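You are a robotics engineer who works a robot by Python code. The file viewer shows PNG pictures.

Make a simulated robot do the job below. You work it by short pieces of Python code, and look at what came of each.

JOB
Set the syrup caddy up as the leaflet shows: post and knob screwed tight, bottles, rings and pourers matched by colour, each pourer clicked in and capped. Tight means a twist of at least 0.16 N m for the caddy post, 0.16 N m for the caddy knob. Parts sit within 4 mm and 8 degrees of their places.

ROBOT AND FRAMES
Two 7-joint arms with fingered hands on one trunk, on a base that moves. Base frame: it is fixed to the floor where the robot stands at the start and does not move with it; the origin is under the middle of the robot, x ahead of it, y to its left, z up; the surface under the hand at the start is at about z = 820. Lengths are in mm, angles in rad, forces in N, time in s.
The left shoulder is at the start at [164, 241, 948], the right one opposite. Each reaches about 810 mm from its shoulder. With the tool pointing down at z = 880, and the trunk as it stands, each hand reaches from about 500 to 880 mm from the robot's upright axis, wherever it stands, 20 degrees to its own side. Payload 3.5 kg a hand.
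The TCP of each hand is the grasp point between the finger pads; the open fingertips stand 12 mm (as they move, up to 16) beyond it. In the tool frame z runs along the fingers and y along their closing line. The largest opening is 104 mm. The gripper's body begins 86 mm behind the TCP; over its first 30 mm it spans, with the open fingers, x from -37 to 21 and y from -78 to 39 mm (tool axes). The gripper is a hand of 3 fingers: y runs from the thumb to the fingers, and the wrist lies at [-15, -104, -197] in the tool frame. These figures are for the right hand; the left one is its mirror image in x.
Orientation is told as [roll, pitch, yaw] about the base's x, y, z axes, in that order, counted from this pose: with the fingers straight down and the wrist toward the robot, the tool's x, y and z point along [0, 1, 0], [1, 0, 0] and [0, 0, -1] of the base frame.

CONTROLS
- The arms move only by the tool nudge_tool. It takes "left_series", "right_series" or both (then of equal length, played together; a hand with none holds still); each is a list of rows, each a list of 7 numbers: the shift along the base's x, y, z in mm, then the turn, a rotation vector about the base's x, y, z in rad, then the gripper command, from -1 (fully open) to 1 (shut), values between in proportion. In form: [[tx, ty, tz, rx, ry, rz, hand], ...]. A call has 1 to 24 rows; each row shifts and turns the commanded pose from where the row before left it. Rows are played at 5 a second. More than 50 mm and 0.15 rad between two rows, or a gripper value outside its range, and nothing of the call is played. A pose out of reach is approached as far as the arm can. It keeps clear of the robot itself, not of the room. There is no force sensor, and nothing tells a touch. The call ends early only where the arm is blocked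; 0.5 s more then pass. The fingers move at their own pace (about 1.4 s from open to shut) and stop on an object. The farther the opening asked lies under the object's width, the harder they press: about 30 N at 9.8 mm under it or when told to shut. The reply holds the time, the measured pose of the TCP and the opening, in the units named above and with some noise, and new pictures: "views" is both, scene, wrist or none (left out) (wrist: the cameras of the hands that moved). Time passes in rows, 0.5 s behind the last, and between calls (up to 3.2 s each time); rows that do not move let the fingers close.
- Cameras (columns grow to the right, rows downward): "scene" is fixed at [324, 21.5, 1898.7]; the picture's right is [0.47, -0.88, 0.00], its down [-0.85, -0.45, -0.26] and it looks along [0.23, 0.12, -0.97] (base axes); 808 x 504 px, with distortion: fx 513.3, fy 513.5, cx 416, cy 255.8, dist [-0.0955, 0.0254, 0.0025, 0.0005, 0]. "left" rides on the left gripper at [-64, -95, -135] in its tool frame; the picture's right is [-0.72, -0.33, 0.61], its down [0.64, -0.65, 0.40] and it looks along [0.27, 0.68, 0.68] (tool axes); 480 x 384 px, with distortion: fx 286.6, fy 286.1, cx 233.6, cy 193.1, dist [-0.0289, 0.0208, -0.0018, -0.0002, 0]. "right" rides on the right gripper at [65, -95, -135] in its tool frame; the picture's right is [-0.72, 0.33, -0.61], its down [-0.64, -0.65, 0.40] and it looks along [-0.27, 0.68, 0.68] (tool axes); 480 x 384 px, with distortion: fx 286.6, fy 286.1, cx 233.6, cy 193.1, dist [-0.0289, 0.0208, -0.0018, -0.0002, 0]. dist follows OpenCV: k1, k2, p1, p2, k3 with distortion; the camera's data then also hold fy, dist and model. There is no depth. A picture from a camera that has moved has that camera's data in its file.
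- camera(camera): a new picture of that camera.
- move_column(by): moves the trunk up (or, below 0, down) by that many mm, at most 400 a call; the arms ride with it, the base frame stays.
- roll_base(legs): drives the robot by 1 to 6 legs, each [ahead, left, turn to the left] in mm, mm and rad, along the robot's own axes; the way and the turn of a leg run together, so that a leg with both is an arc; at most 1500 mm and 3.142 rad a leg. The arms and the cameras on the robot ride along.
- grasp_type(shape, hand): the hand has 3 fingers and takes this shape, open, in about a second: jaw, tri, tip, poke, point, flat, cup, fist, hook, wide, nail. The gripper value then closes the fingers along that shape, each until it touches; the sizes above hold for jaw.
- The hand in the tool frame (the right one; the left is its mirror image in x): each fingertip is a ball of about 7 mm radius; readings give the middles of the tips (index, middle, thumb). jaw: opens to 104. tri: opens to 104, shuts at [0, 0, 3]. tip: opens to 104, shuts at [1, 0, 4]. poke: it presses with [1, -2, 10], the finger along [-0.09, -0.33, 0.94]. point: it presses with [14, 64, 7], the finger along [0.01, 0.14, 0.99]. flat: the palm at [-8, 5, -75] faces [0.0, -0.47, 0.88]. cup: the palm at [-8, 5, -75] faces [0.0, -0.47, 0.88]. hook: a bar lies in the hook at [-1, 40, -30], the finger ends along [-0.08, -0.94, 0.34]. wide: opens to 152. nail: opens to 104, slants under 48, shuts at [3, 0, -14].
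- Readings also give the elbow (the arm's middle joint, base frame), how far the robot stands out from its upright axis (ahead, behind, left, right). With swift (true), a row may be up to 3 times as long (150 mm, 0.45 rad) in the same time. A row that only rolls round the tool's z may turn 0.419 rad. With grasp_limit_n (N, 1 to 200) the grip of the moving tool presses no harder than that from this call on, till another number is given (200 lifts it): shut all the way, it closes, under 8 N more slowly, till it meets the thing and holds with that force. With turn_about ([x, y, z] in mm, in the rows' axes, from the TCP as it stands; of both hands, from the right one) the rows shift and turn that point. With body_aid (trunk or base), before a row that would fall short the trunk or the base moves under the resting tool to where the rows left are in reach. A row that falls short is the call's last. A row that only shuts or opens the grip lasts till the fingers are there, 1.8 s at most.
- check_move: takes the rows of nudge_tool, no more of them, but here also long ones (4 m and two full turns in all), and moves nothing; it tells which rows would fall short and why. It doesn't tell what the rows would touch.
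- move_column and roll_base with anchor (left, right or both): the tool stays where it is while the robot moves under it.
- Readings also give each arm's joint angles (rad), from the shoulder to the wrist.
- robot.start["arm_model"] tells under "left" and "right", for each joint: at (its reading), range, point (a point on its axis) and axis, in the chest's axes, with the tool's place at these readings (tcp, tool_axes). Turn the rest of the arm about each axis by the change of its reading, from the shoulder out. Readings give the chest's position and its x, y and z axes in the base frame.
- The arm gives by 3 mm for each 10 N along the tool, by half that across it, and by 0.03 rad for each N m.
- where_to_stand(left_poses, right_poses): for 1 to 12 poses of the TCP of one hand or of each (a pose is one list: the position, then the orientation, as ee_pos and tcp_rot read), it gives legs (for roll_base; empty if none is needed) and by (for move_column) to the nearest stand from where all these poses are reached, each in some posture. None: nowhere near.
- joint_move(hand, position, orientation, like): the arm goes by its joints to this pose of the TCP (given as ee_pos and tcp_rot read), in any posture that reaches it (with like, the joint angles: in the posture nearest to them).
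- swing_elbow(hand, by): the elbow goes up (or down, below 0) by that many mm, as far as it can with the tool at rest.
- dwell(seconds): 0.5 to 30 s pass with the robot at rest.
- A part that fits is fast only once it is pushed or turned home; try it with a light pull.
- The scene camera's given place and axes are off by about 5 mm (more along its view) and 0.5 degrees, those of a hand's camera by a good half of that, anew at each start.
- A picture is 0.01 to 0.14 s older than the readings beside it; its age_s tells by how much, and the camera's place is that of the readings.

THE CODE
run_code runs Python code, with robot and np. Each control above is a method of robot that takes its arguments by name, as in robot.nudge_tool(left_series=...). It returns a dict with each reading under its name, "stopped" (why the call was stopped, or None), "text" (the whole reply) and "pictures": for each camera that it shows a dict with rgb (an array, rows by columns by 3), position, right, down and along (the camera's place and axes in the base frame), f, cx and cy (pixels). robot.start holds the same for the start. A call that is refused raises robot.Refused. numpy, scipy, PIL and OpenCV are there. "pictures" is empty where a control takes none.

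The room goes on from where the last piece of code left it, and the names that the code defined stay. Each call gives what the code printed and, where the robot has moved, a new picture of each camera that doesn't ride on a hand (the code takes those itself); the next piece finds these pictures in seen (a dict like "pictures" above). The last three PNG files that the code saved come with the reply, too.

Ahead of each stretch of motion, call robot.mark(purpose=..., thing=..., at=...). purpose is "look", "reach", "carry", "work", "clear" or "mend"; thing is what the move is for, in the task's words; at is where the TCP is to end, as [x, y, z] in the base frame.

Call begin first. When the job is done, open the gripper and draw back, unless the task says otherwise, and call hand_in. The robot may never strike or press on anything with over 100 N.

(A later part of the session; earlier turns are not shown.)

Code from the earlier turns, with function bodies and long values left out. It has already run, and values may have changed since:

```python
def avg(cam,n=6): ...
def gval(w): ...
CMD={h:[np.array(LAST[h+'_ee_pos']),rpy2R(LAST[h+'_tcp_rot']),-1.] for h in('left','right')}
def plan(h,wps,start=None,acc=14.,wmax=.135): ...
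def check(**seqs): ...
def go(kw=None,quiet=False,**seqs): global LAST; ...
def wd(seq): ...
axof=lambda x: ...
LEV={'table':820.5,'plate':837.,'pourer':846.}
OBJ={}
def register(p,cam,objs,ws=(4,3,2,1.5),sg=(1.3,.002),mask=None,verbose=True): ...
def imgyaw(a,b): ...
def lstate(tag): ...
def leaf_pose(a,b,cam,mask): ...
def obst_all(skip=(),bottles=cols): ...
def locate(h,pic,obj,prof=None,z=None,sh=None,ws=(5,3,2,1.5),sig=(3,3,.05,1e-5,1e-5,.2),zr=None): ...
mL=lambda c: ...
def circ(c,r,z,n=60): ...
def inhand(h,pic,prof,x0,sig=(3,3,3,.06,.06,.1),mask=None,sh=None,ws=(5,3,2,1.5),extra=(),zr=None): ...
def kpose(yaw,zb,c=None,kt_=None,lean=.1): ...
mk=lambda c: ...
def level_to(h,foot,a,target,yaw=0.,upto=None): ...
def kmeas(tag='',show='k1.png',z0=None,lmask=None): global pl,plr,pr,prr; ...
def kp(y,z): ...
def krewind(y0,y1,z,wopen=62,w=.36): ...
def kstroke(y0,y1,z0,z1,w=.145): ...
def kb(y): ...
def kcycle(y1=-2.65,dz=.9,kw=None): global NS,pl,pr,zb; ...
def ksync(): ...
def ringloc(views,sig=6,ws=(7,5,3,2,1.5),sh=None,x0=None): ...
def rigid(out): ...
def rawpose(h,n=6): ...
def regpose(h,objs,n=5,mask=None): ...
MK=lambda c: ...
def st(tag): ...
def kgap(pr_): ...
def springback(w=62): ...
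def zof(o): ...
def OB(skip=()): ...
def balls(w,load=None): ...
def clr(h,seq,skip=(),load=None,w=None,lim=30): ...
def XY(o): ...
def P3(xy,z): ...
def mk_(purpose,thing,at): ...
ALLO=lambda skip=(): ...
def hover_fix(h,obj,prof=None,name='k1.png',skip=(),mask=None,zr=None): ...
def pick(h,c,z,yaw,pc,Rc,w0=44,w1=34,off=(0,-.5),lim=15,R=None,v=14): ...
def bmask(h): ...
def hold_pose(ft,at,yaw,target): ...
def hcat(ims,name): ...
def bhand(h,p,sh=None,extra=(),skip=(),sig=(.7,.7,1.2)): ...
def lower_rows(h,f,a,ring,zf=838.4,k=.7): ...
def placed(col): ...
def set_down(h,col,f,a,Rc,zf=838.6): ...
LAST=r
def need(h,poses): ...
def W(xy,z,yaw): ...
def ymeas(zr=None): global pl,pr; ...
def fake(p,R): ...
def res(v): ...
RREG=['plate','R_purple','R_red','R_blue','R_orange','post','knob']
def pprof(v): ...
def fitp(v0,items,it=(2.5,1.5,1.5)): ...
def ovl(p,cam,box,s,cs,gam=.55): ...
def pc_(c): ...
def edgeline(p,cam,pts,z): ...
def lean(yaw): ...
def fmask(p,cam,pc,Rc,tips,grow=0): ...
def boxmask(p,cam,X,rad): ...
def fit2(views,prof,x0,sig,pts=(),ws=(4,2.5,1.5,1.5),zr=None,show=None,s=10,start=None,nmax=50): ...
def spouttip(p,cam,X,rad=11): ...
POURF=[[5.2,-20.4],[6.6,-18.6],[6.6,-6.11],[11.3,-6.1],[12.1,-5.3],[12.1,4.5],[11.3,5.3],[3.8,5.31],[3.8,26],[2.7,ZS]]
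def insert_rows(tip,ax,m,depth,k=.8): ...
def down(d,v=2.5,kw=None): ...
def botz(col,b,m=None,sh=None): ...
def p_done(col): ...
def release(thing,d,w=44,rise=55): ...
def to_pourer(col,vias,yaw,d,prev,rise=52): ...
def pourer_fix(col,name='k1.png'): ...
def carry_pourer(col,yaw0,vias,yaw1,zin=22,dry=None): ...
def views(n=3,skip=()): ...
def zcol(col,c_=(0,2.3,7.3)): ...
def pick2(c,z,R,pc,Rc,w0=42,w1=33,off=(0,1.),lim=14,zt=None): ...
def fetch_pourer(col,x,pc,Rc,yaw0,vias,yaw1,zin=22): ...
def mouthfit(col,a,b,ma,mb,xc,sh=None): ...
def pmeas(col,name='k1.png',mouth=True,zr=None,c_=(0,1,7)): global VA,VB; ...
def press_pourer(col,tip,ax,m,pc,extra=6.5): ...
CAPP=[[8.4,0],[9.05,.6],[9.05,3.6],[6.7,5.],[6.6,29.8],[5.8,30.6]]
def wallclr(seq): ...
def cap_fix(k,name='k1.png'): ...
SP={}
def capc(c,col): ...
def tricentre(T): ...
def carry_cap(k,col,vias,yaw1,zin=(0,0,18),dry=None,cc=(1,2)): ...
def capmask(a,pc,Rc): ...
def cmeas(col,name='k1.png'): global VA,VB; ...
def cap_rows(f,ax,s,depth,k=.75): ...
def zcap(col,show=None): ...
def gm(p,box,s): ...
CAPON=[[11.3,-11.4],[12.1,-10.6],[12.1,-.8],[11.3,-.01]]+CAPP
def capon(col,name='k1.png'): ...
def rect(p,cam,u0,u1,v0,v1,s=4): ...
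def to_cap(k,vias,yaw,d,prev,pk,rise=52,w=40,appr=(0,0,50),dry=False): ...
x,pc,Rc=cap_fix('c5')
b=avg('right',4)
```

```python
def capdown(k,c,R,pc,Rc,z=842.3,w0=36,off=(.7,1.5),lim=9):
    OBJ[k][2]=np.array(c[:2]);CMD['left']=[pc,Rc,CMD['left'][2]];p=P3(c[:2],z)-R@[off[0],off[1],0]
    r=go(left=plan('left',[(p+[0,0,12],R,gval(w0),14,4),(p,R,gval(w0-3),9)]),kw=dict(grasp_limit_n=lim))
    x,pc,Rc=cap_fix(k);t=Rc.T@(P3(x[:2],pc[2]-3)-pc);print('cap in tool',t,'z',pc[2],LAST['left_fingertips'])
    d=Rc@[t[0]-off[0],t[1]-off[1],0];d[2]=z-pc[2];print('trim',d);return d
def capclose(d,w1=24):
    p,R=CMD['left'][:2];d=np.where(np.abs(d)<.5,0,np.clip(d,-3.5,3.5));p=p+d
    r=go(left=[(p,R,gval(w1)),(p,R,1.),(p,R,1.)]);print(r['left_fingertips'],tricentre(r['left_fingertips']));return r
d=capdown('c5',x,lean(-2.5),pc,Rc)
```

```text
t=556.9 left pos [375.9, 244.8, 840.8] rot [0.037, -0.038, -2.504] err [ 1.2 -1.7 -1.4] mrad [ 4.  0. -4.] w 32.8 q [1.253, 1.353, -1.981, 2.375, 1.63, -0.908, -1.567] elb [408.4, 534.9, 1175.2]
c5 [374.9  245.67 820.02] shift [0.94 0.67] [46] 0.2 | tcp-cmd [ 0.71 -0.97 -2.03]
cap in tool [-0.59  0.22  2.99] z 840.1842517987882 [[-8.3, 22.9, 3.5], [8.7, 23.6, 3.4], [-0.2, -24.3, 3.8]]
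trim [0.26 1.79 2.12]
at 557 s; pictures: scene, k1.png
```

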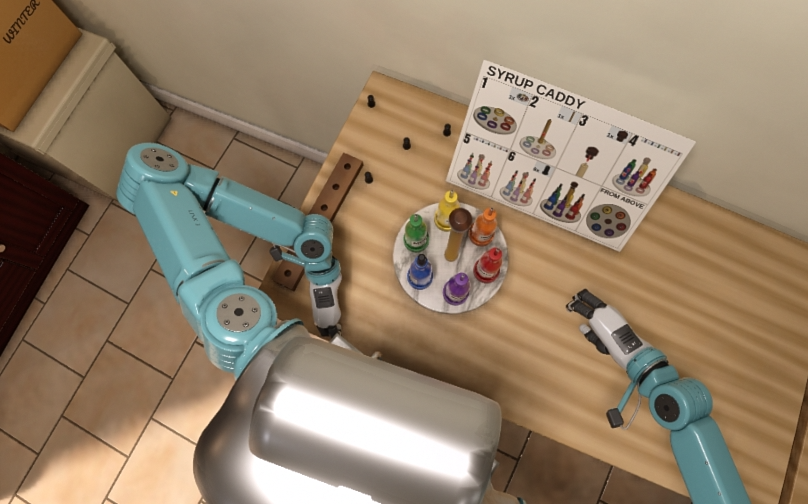

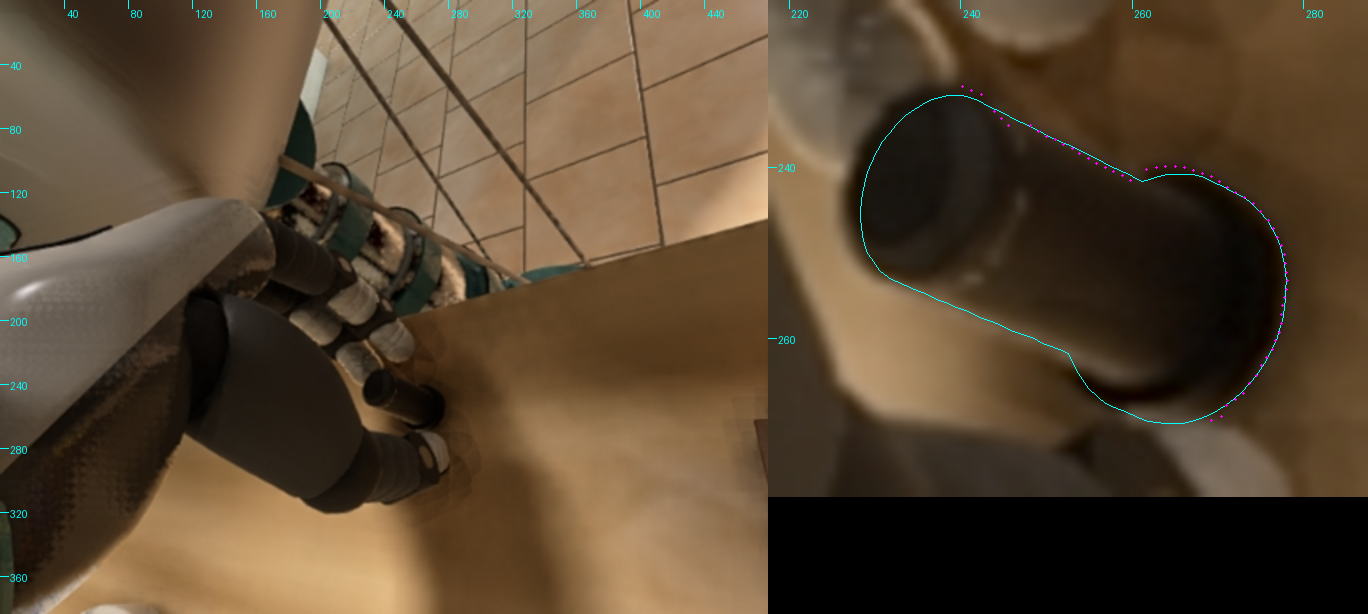

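```python
r=capclose(d)
V5=[(np.array([455,195,935.]),lean(-2.3),1,42,40),(np.array([505,120,1045.]),lean(-1.75),1,42,40)]
def carry_cap(k,col,vias,yaw1,zin=(0,0,18),dry=None,cc=(1,2),up=(0,0,40)):
    cb=XY('B_'+col);R1=lean(yaw1);ph=P3(cb,1011.5)-R1@[cc[0]-.75,cc[1]-.75,22.3];st0=dry or CMD['left'];p0=st0[0]
    seq=plan('left',[(p0+up,st0[1],1,20,20)]+vias+[(ph+zin,R1,1,36,14),(ph,R1,1,15)],acc=10,start=list(st0))
    cl_=clr('left',seq,skip=(k,),load='small',w=12,lim=30);n,t=check(left=[tuple(st0)]+seq+[(ph+[0,0,-42],R1,1)]);print(len(seq),cl_,min(wd(seq)),'wall',wallclr(seq),t)
    assert t.startswith('every') and min([v[0] for k_,v in cl_.items() if col not in k_]+[99])>11
    if dry:return
    mk_('carry','cap',P3(cb,997))
    r=go(left=seq);print(r['left_fingertips'],tricentre(r['left_fingertips']))
    return cmeas(col)
try: carry_cap('c5','purple',V5,-1.15,zin=(-8,12,16),dry=list(CMD['left']),up=(6,-3,30))
except AssertionError: print('no')
a=avg('left',4);gm(a,(205,205,305,300),7).save('k1.png')
```

```text
t=559.2 left pos [376.9, 246.5, 842.9] rot [0.037, -0.038, -2.504] err [ 2.2 -1.7 -1.4] mrad [ 4.  0. -4.] w 7.5 q [1.258, 1.367, -1.976, 2.381, 1.639, -0.92, -1.576] elb [402.5, 540.6, 1178.8]
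[[-8.6, 5.1, 4.3], [8.9, 9.7, 4.7], [-0.5, -13.1, 1.6]] (array([ 2.34, -0.93]), np.float64(12.493820382928496))
18 {'c6': (21, 9, 17), 'P_blue_s': (25, 9, 17), 'P_purple_s': (-1, 17, 17), 'P_purple': (22, 17, 17)} 239 wall 352 every row is in reach
at 559 s; pictures: scene, k1.png
```

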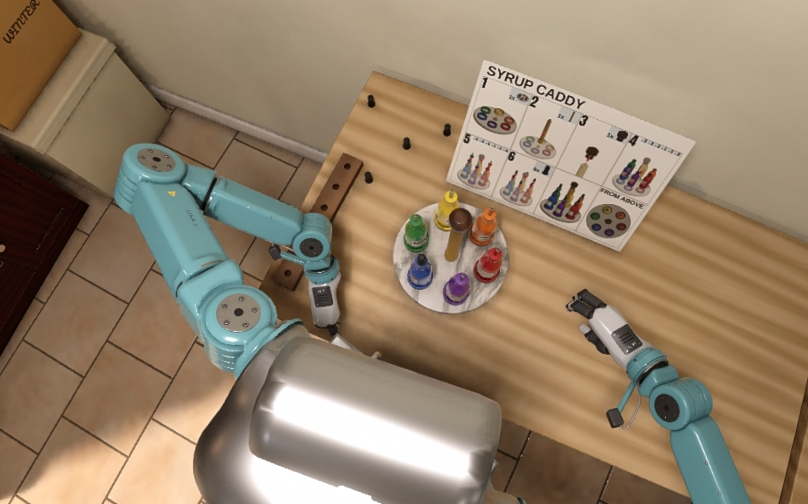

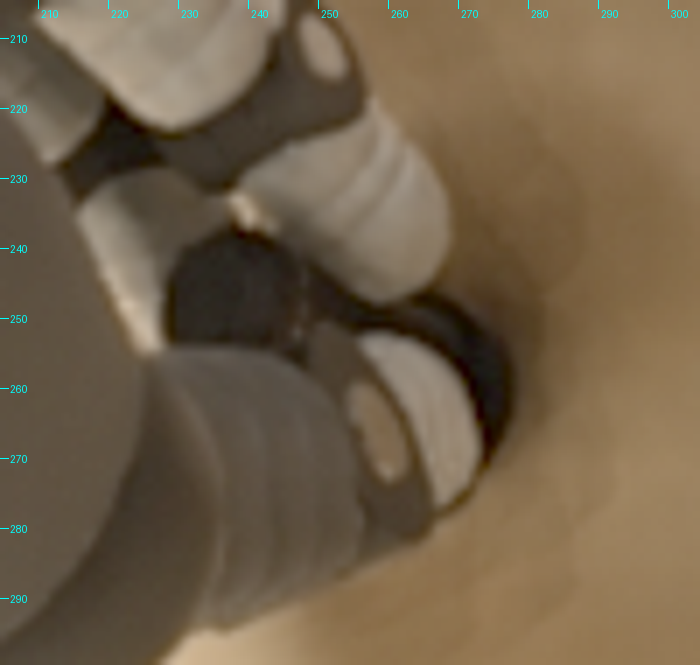

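```python
V5=[(np.array([465,195,925.]),lean(-2.3),1,42,40),(np.array([505,120,1045.]),lean(-1.75),1,42,40)]
f,ax,s,pc,Rc=carry_cap('c5','purple',V5,-1.15,zin=(-8,12,16),up=(8,-4,28),cc=(1.5,.5))
```

```text
18 {'P_blue_s': (25, 9, 17), 'c6': (20, 9, 17), 'P_purple_s': (-1, 17, 17), 'P_purple': (22, 17, 17)} 240 wall 344 every row is in reach
t=563.3 left pos [545.1, 39.4, 1031.8] rot [0.035, -0.04, -1.157] err [ 1.7 -1.8 -1.9] mrad [-2.  5. -7.] w 6.4 q [1.785, 0.808, -1.667, 2.438, 1.105, -0.995, 0.787] elb [539.2, 422.1, 1240.5]
[[-8.9, 5.1, 4.3], [8.9, 9.7, 4.7], [-0.1, -12.4, 2.2]] (array([ 2.01, -0.38]), np.float64(12.207118282163467))
cap foot [ 546.42   40.96 1007.71] tilt [-25.7  -18.19] [36, 36] 0.28 | tool [ 2.46 -0.23  4.92] [ 0.01  0.05 -1.  ] tcp-cmd [ 0.12 -1.65 -2.21]
spout tip [ 544.92   40.37 1003.05] [-0.43 -0.86  0.51] [44, 52] 0.27 cap-spout [1.5  0.59 4.66]
at 563 s; pictures: scene, k1.png
```

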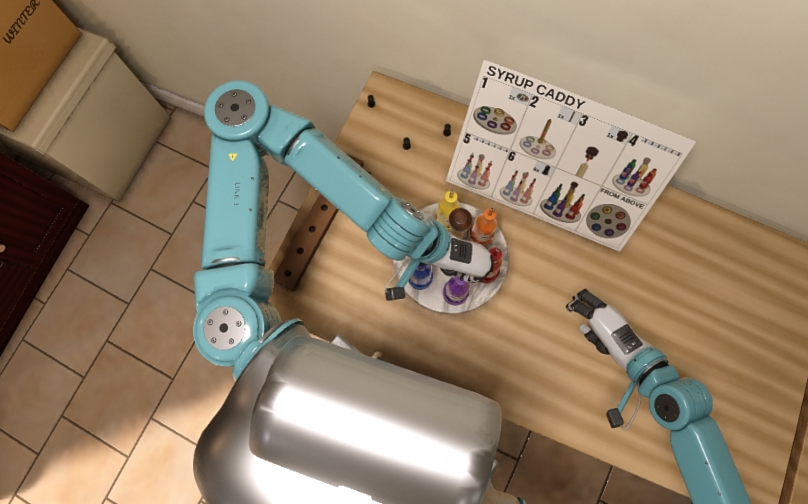

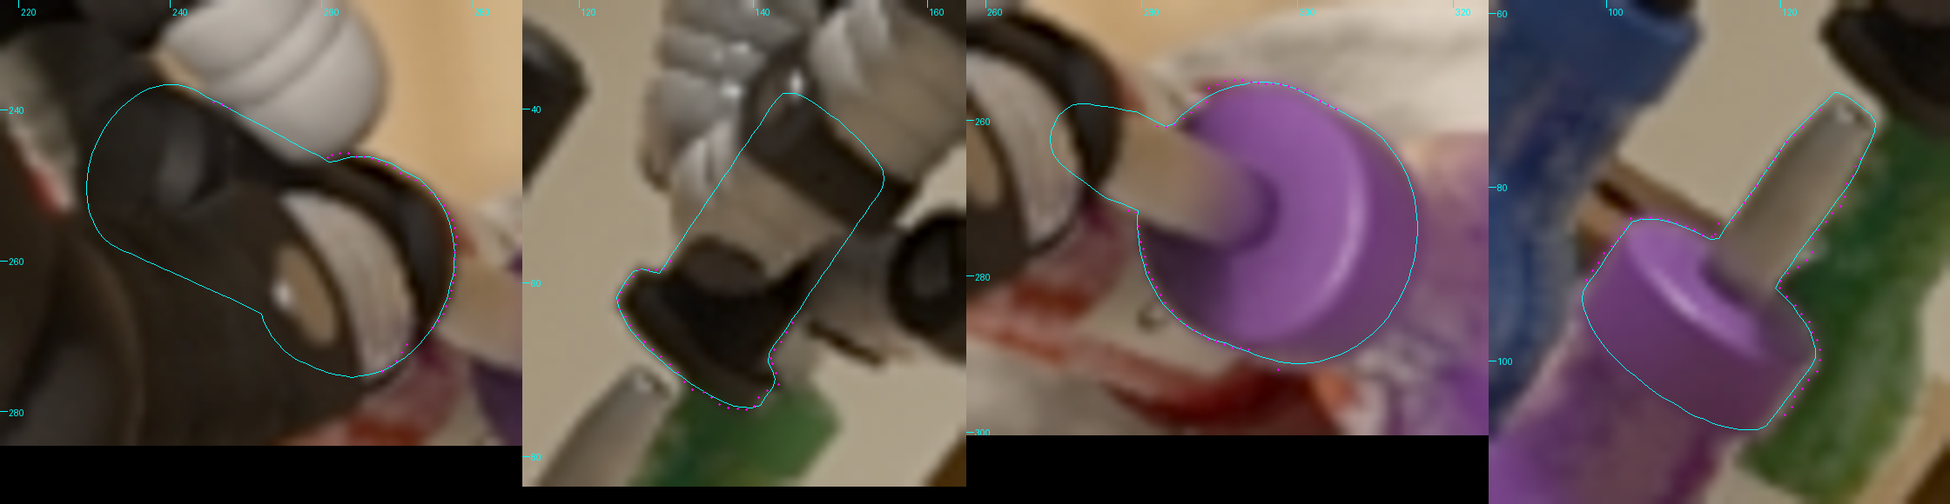

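```python
mk_('work','cap',P3(s[:2],995))
r=go(left=cap_rows(f,ax,s,27.6+4.5,k=.6))
def zshow(col,name='k1.png'):
    sh=[];o=zcap(col,sh);u=o[4];hcat(sh+[gm(o[3],(u[0]-45,max(0,u[1]-30),u[0]+35,max(0,u[1]-30)+90),6),gm(o[5],(205,205,325,310),5)],name);return o
o=zshow('purple')
```

```text
t=565.5 left pos [544.9, 38.6, 998.4] rot [0.02, -0.045, -1.159] err [ 2.6 -2.3  1.4] mrad [ -2.   1. -10.] w 6.8 q [1.682, 0.812, -1.709, 2.423, 0.976, -0.958, 0.796] elb [539.6, 422.2, 1218.2]
  cap foot 976.93 collar top 975.31 bottle 842.04 [14, 9] [31] [45] give 0.6 tool [2.81 0.45 1.73] tilt [17.18 32.23] [[-8.9, 5.1, 4.3], [8.9, 8.9, 3.3], [-0.1, -12.4, 2.2]]
at 566 s; pictures: scene, k1.png
```

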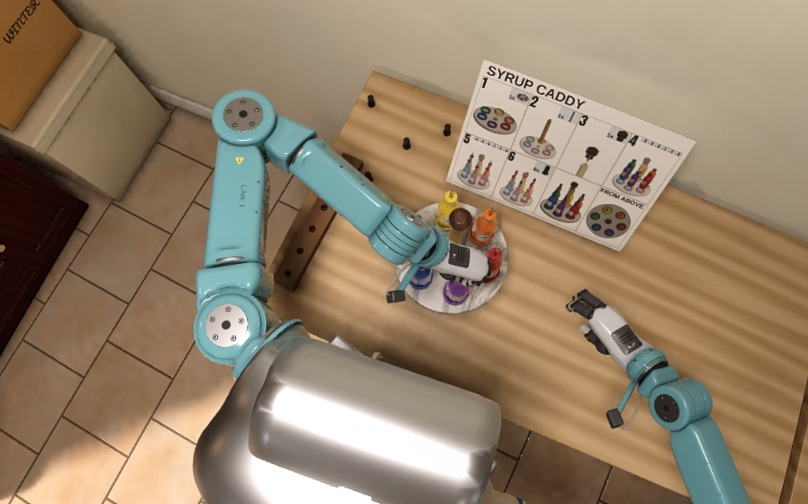

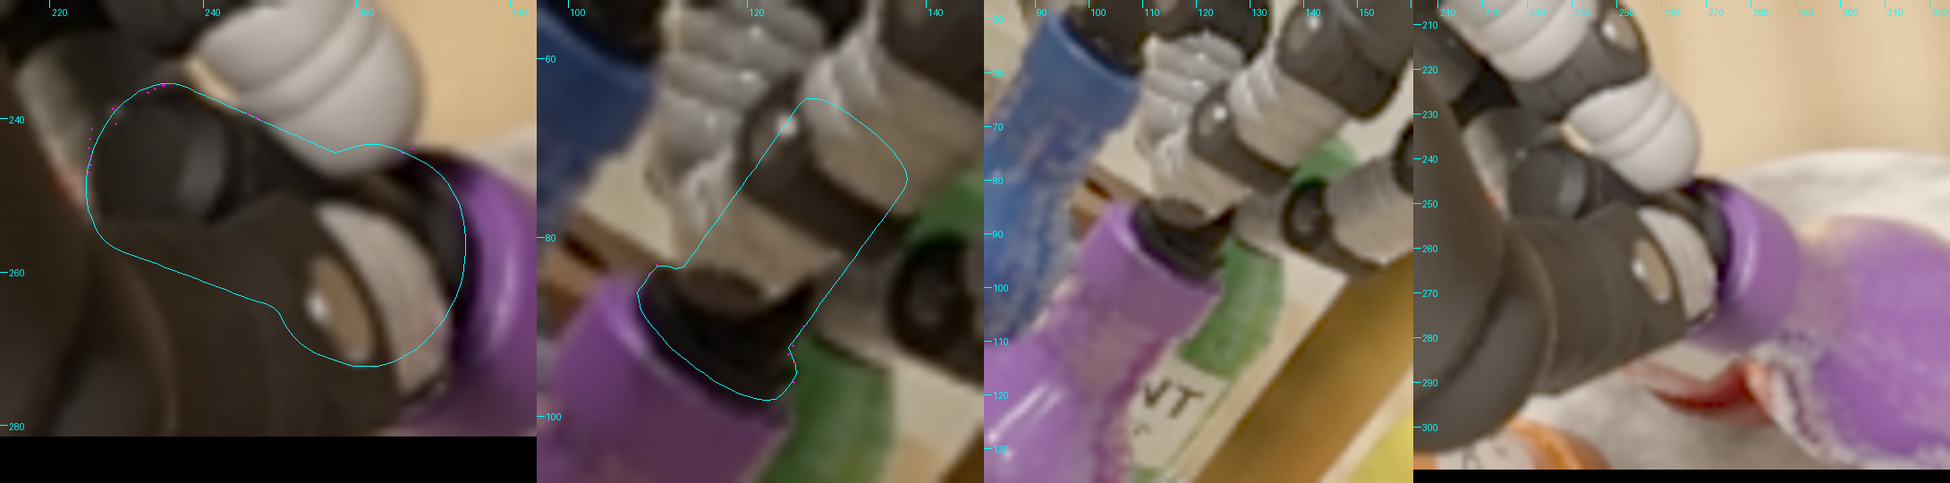

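```python
import linecache
b=avg('right',8)
print(CAPP);print(POURF);print(CAPON)
sh=[]
for col in ['blue']:
    x=None
    for ws in ((4,3),(2,1.5)):x,n,e=fit2([(b,'right',lambda c:np.ones(len(c),bool))],CAPP,P3([537.8,122],975),(1.5,1.5,3,.02,.02,.02),ws=ws,start=x,show=sh if ws[0]==2 else None,zr=(3,40))
    print(x,n,e)
hcat(sh+[gm(b,(85,25,125,70),16),gm(b,(100,75,140,120),16)],'k1.png')
ks=sorted([int(k[4:]) for k in linecache.cache if k.startswith('code') and k[4:].isdigit()]);print(ks[-5:],len(ks))
```

```text
[[8.4, 0], [9.05, 0.6], [9.05, 3.6], [6.7, 5.0], [6.6, 29.8], [5.8, 30.6]]
[[5.2, -20.4], [6.6, -18.6], [6.6, -6.11], [11.3, -6.1], [12.1, -5.3], [12.1, 4.5], [11.3, 5.3], [3.8, 5.31], [3.8, 26], [2.7, 32.6]]
[[11.3, -11.4], [12.1, -10.6], [12.1, -0.8], [11.3, -0.01], [8.4, 0], [9.05, 0.6], [9.05, 3.6], [6.7, 5.0], [6.6, 29.8], [5.8, 30.6]]
[536.88 121.72 977.19  -0.01   0.01   0.  ] [36] 0.12957570864824342
[204, 205, 206, 207, 208] 209
at 566 s; pictures: k1.png
```

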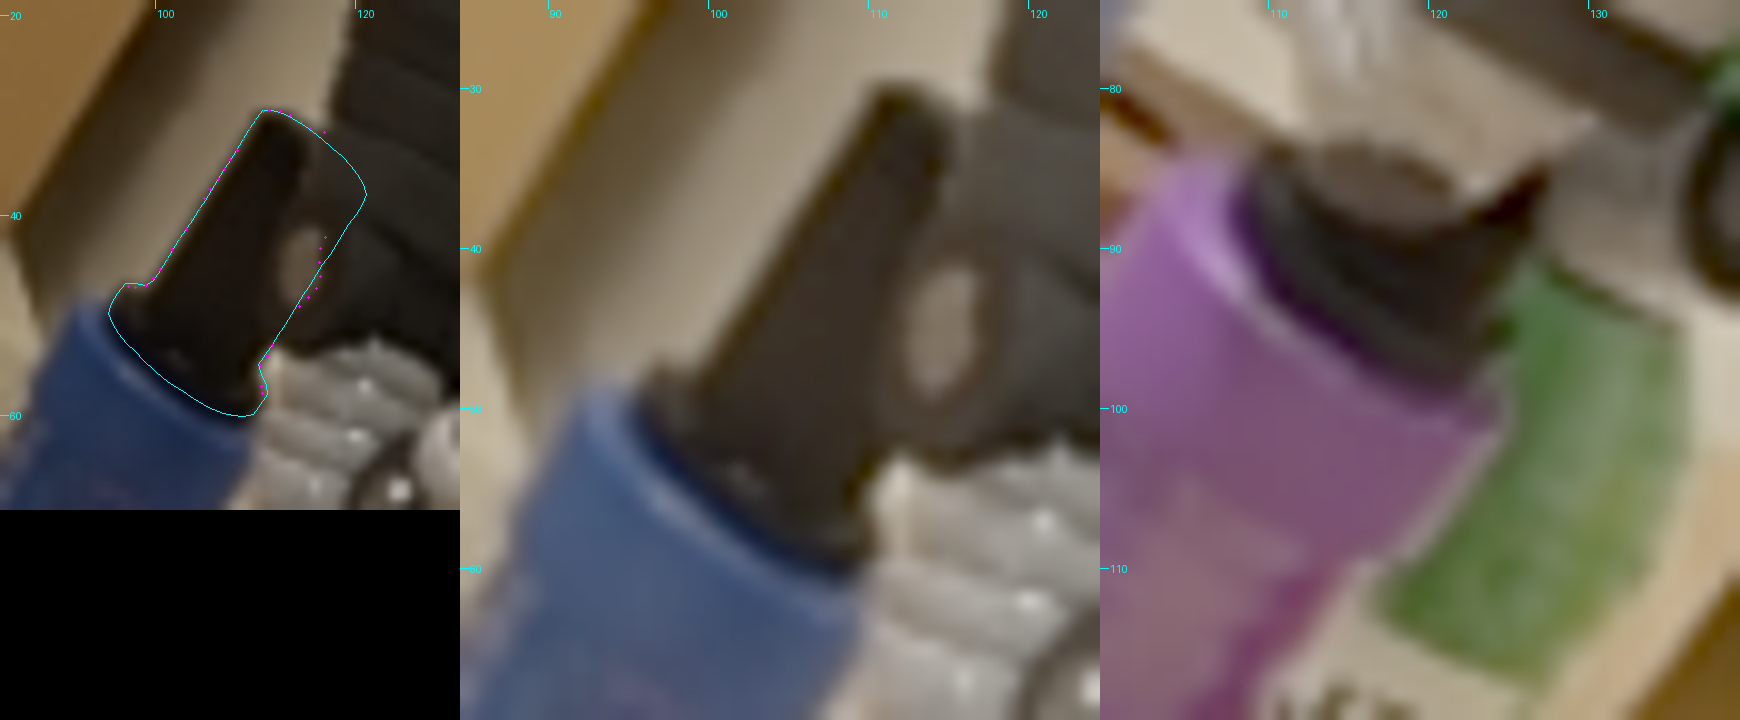

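```python
bb=register(avg('right',8),'right',RREG,verbose=False)
mB=lambda c:~((c[:,0]>111.5)&(c[:,1]>31))&~((c[:,0]>108.5)&(c[:,1]>56))
ims=[]
for gap in (0,1,2,3):
    prof=[[11.3,-11.4],[12.1,-10.6],[12.1,-.8],[11.3,-.01],[3.8,0]]+[[r_,z+gap+.01] for r_,z in CAPP]
    x=None;sh=[]
    for ws in ((3,2),(1.5,1.2)):x,n,e=fit2([(bb,'right',mB)],prof,P3([537.8,122],974.9),(1.5,1.5,2,.01,.01,.002),ws=ws,start=x,show=sh if ws[0]==1.5 else None,zr=(-10.7,40))
    print(gap,x[:3],n,round(e,3));ims+=sh
hcat(ims,'k1.png')
for col in ['green','red','orange','yellow']:
    y,n,e=fit2([(bb,'right',None)],POURF[3:],SP[col],(1.2,1.2,1.5,.004,.004,.002),ws=(2.5,1.5,1.2),zr=(-5.5,40));print(col,y[:3],n,round(e,2))
```

```text
0 [537.94 121.27 976.32] [42] 0.123
1 [537.95 121.4  975.61] [46] 0.085
2 [538.04 121.77 974.84] [49] 0.103
3 [538.25 122.55 973.87] [47] 0.14
green [605.71 171.25 969.72] [12] 0.24
red [618.83   7.11 969.7 ] [66] 0.12
orange [684.99  51.81 969.3 ] [53] 0.14
yellow [680.97 134.4  969.28] [48] 0.13
at 566 s; pictures: k1.png
```

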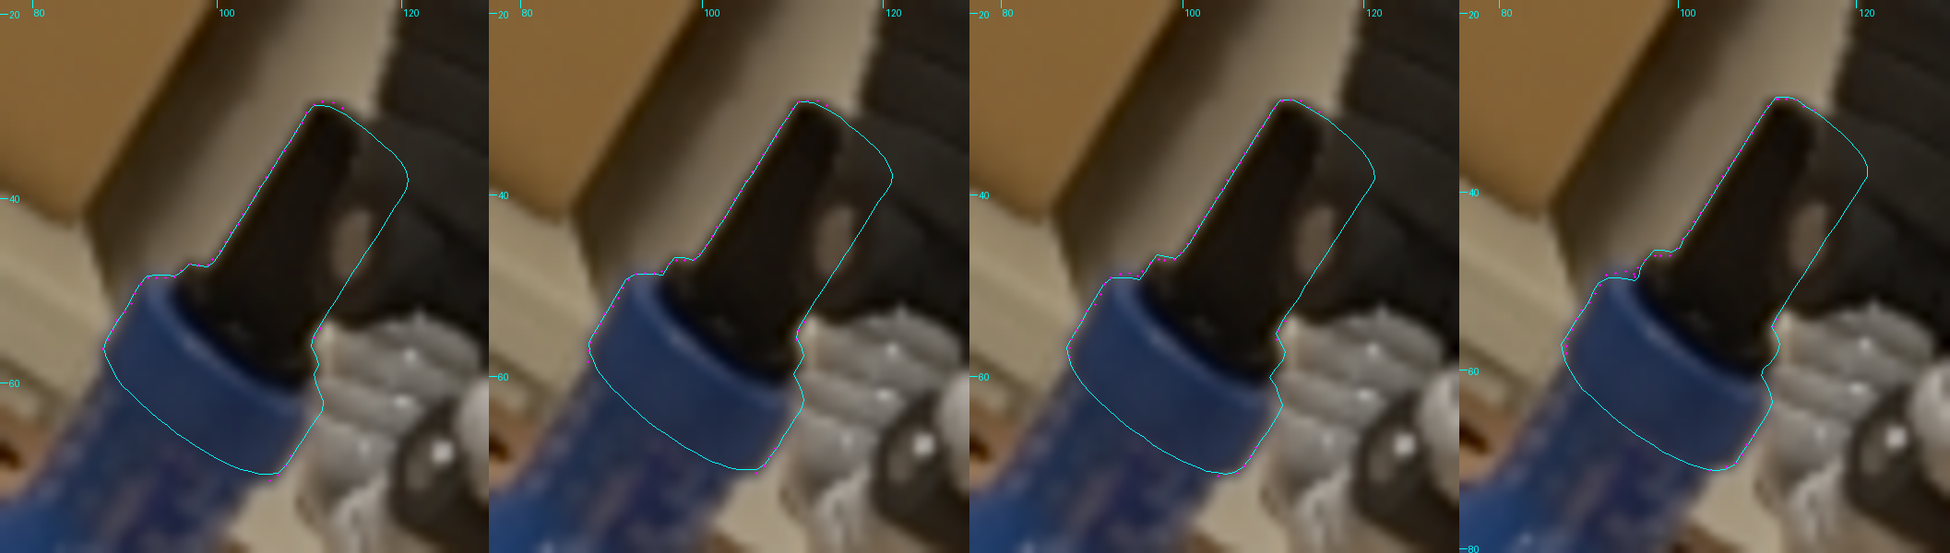

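```python
Bq=avg('right',8)
r=down(9,3,kw=dict(grasp_limit_n=11))
o=zshow('purple');B1=avg('right',8)
hcat([gm(Bq,(98,70,138,115),16),gm(B1,(98,70,138,115),16)],'k2.png')
```

```text
t=566.4 left pos [543.7, 38.4, 991.6] rot [0.022, -0.045, -1.159] err [ 1.4 -2.5  3.6] mrad [ -1.  -1. -10.] w 6.9 q [1.67, 0.806, -1.731, 2.417, 0.939, -0.944, 0.806] elb [539.7, 425.9, 1219.5]
  cap foot 968.23 collar top 975.30 bottle 842.78 [9, 6] [32] [46] give 2.9 tool [3.11 1.19 3.79] tilt [-15.15   0.18] [[-6.6, 3.2, 2.9], [10.3, 8.8, 3.0], [-0.8, -10.1, 1.8]]
at 566 s; pictures: scene, k1.png, k2.png
```

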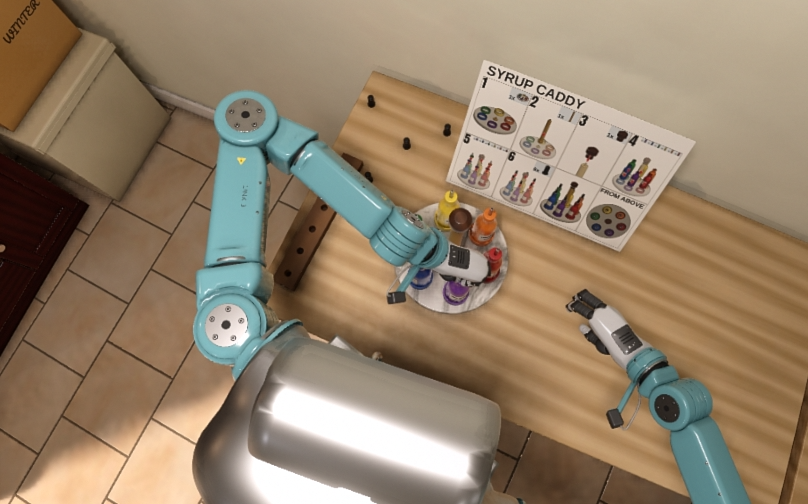

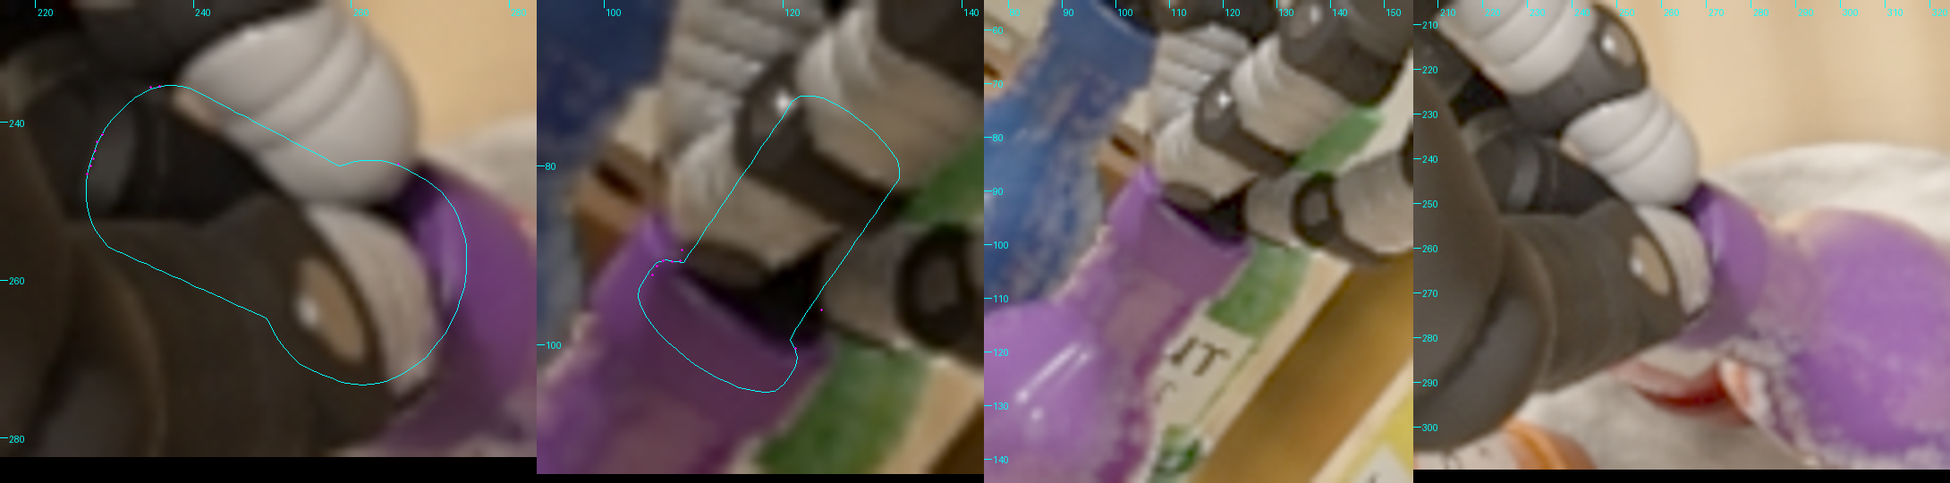

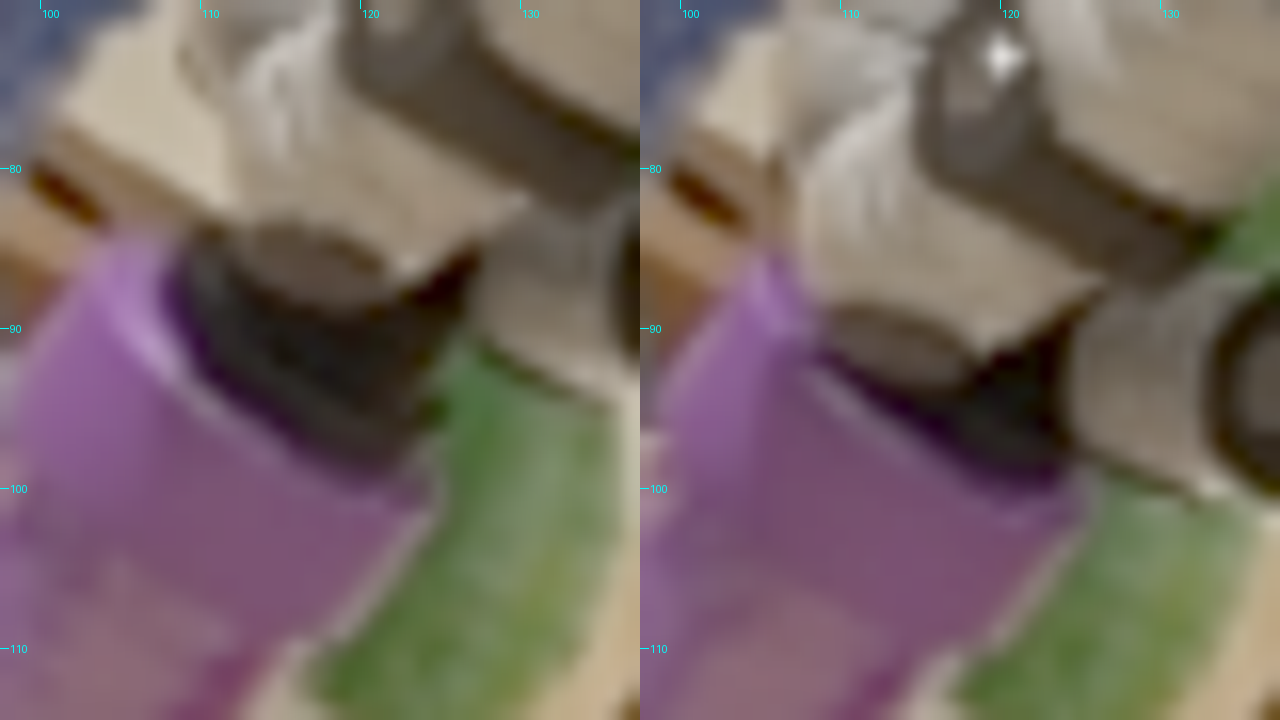

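```python
r=down(-10,3.4,kw=dict(grasp_limit_n=9))
o2=zshow('purple');B2=avg('right',8)
hcat([gm(B1,(70,62,140,150),9),gm(B2,(70,62,140,150),9)],'k2.png')
```

```text
t=567.5 left pos [545.1, 38.5, 996.0] rot [0.017, -0.042, -1.158] err [ 2.8 -2.4 -2. ] mrad [-0.  5. -9.] w 5.4 q [1.684, 0.806, -1.723, 2.421, 0.969, -0.953, 0.803] elb [540.1, 421.8, 1218.5]
  cap foot 974.65 collar top 974.93 bottle 841.03 [10, 5] [27] [52] give -1.8 tool [ 3.12 -0.74  2.58] tilt [-38.49 -40.82] [[-8.0, 3.0, 2.9], [9.0, 10.1, 4.2], [-0.8, -10.1, 1.8]]
at 568 s; pictures: scene, k1.png, k2.png
```

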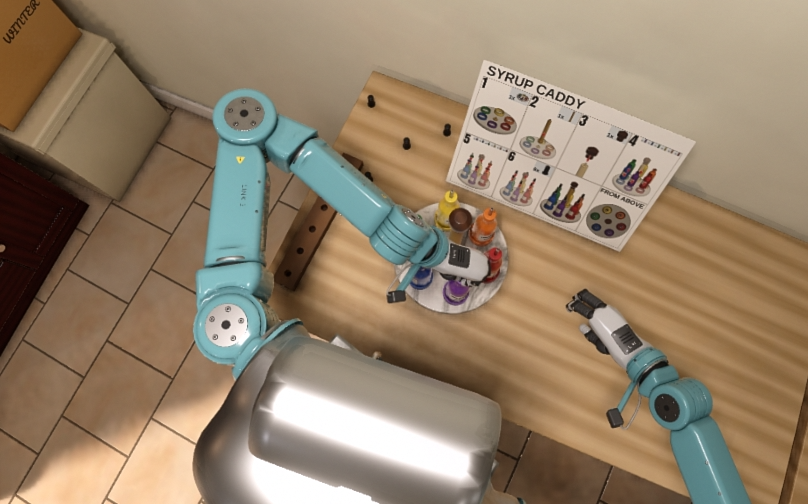

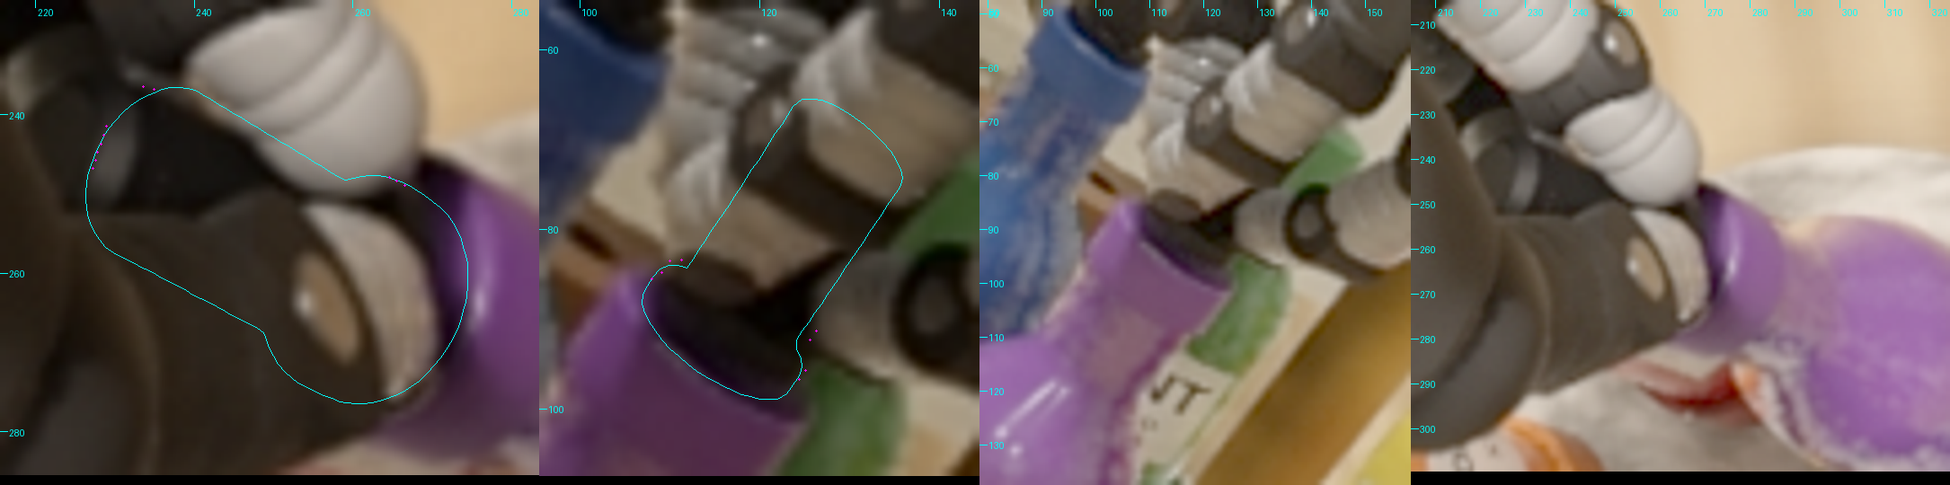

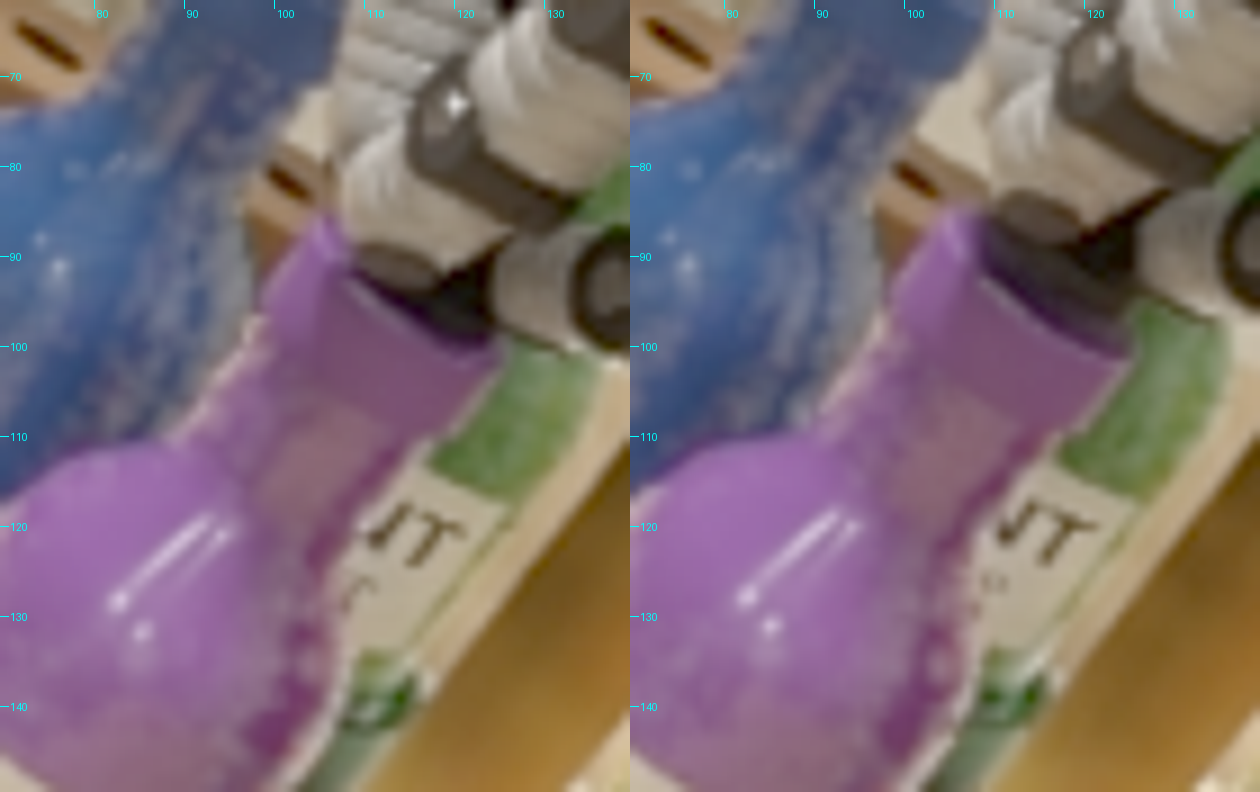

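```python
import cv2
def align(p,ref,box=(60,100,110,160)):
    g=lambda q:cv2.cvtColor(np.asarray(q['rgb'],np.uint8),cv2.COLOR_RGB2GRAY).astype(np.float32)
    m=np.zeros((384,480),np.uint8);m[box[1]:box[3],box[0]:box[2]]=255
    W=np.eye(2,3,dtype=np.float32);_,W=cv2.findTransformECC(g(ref),g(p),W,cv2.MOTION_TRANSLATION,(3,100,1e-6),m,1)
    q=dict(p);q['rgb']=cv2.warpAffine(np.asarray(p['rgb'],np.uint8),W,(480,384),flags=cv2.INTER_CUBIC+cv2.WARP_INVERSE_MAP);print(W[:,2]);return q
bx=(98,72,132,112)
for p_ in (B1,B2):align(p_,Bq,(20,130,130,230));align(p_,Bq,(140,20,230,200))
hcat([gm(Bq,bx,19),gm(align(B1,Bq,(95,95,120,115)),bx,19),gm(align(B2,Bq,(95,95,120,115)),bx,19)],'k2.png')
hcat([gm(o[5],(200,215,300,295),9),gm(o2[5],(200,215,300,295),9)],'k1.png')
```

```text
[0.06 0.3 ]
[-0.28  0.53]
[-0.21 -0.22]
[-0.49  0.01]
[0.77 0.66]
[0.62 0.02]
at 568 s; pictures: k2.png, k1.png
```

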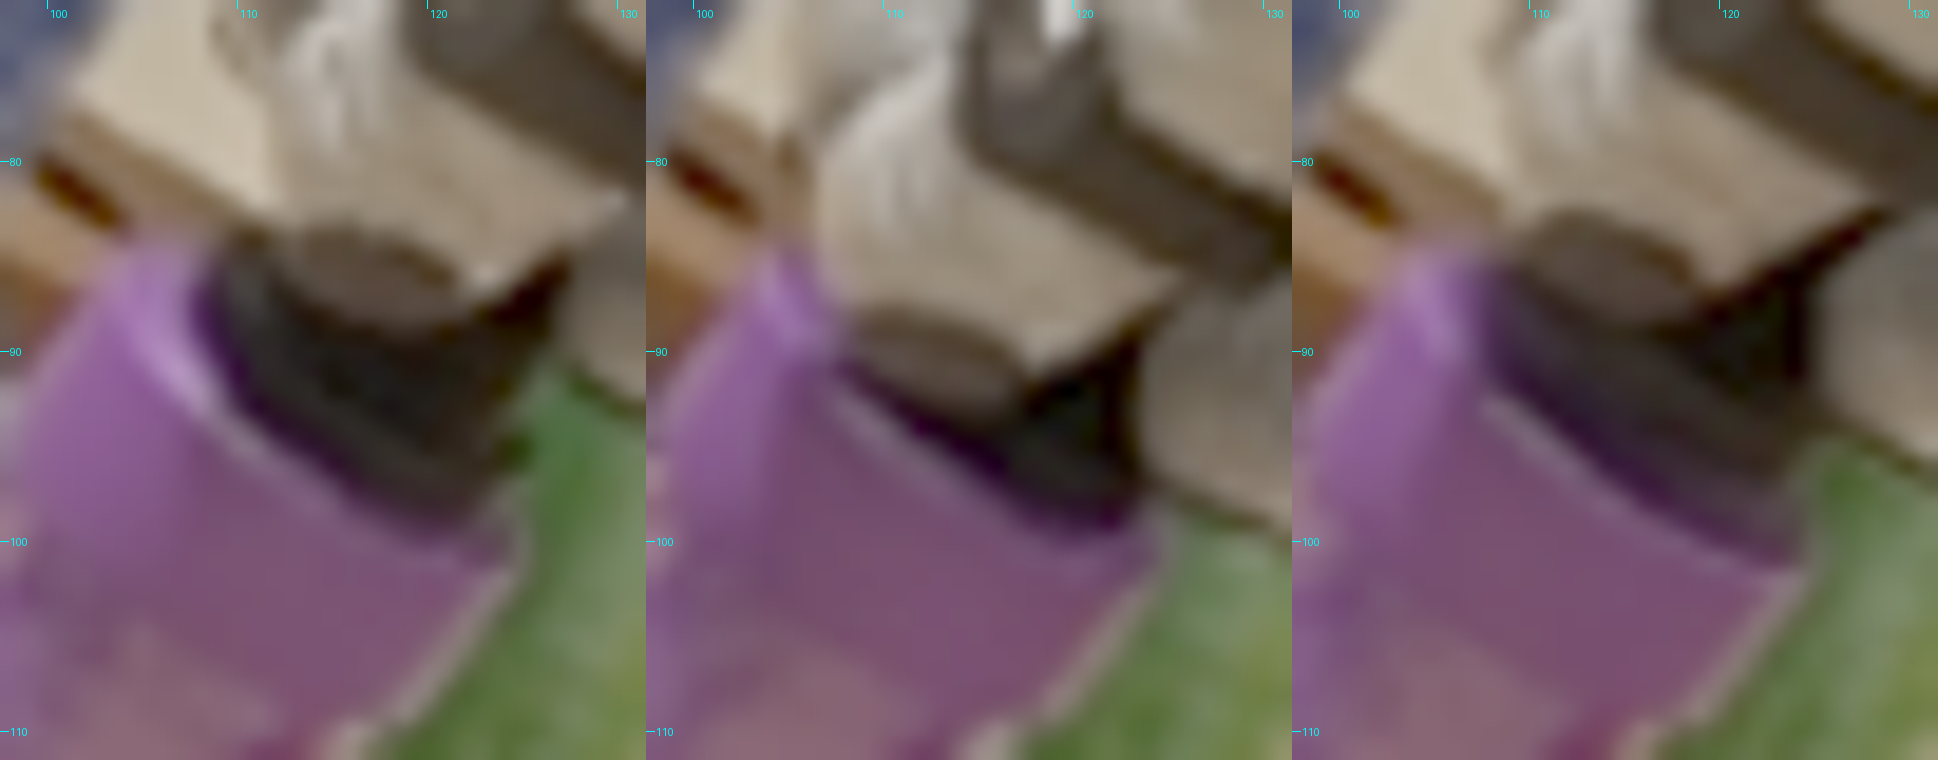

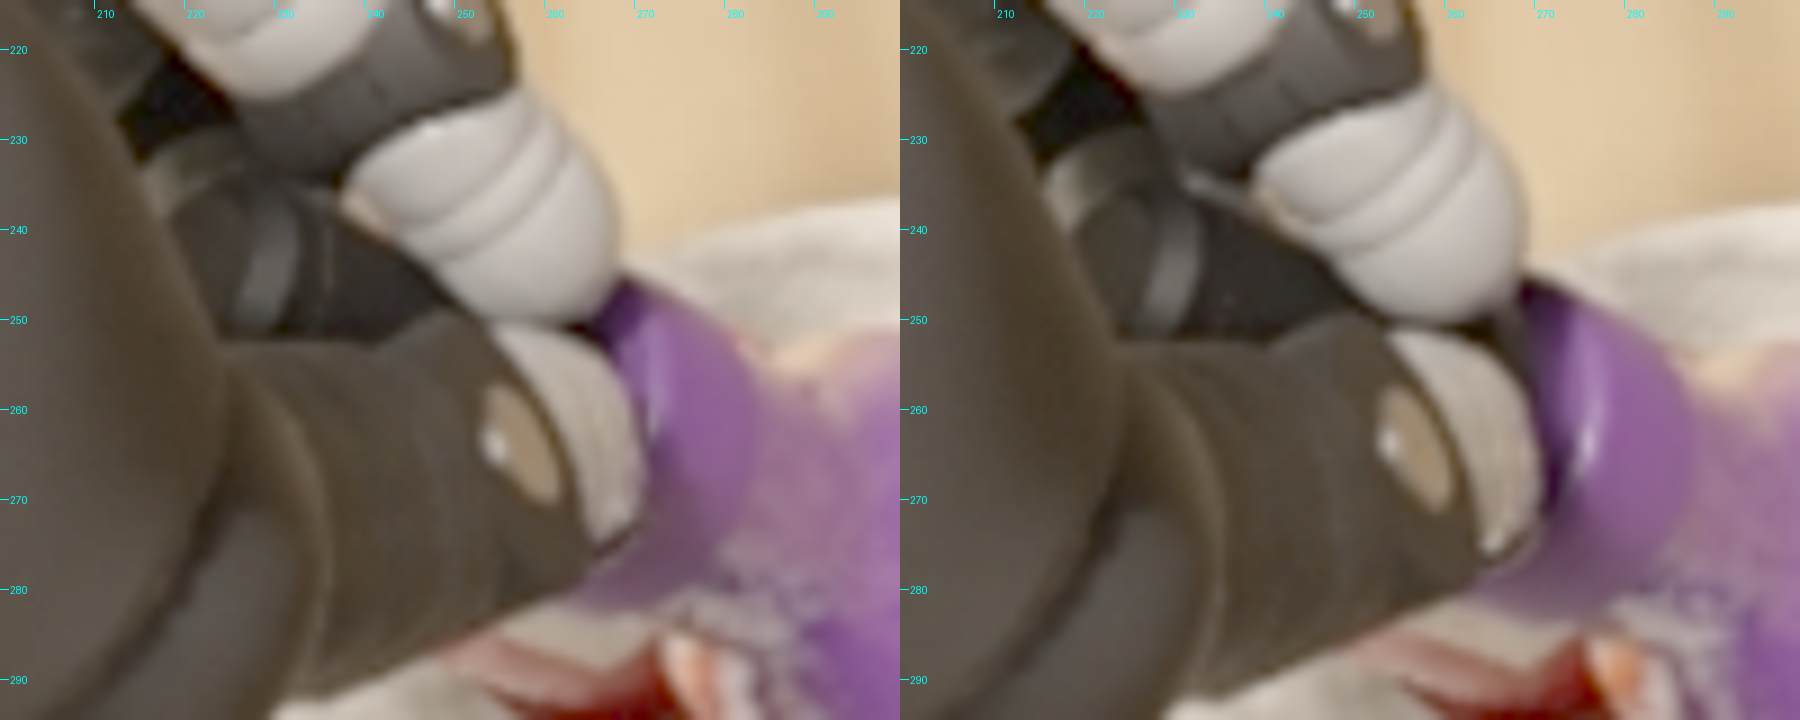

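```python
p0,R0_=CMD['left'][:2];mk_('work','cap',p0+[0,0,29])
r=go(left=plan('left',[(p0+[0,0,29],R0_,1,9)],acc=6));print(r['left_fingertips'],tricentre(r['left_fingertips']))
a,b,pc,Rc,ma,mb=views(5)
hcat([gm(a,(200,215,320,305),8),gm(b,(100,30,170,110),9)],'k1.png')
```

```text
t=568.8 left pos [545.1, 39.4, 1025.7] rot [0.02, -0.043, -1.157] err [ 2.8 -1.5 -1.3] mrad [ 0.  2. -8.] w 5.3 q [1.754, 0.815, -1.672, 2.428, 1.089, -0.976, 0.777] elb [540.2, 426.0, 1240.1]
[[-8.0, 3.0, 2.9], [9.0, 10.1, 4.2], [-0.8, -10.1, 1.8]] (array([3.02, 0.53]), np.float64(11.290341230078502))
at 569 s; pictures: scene, k1.png
```

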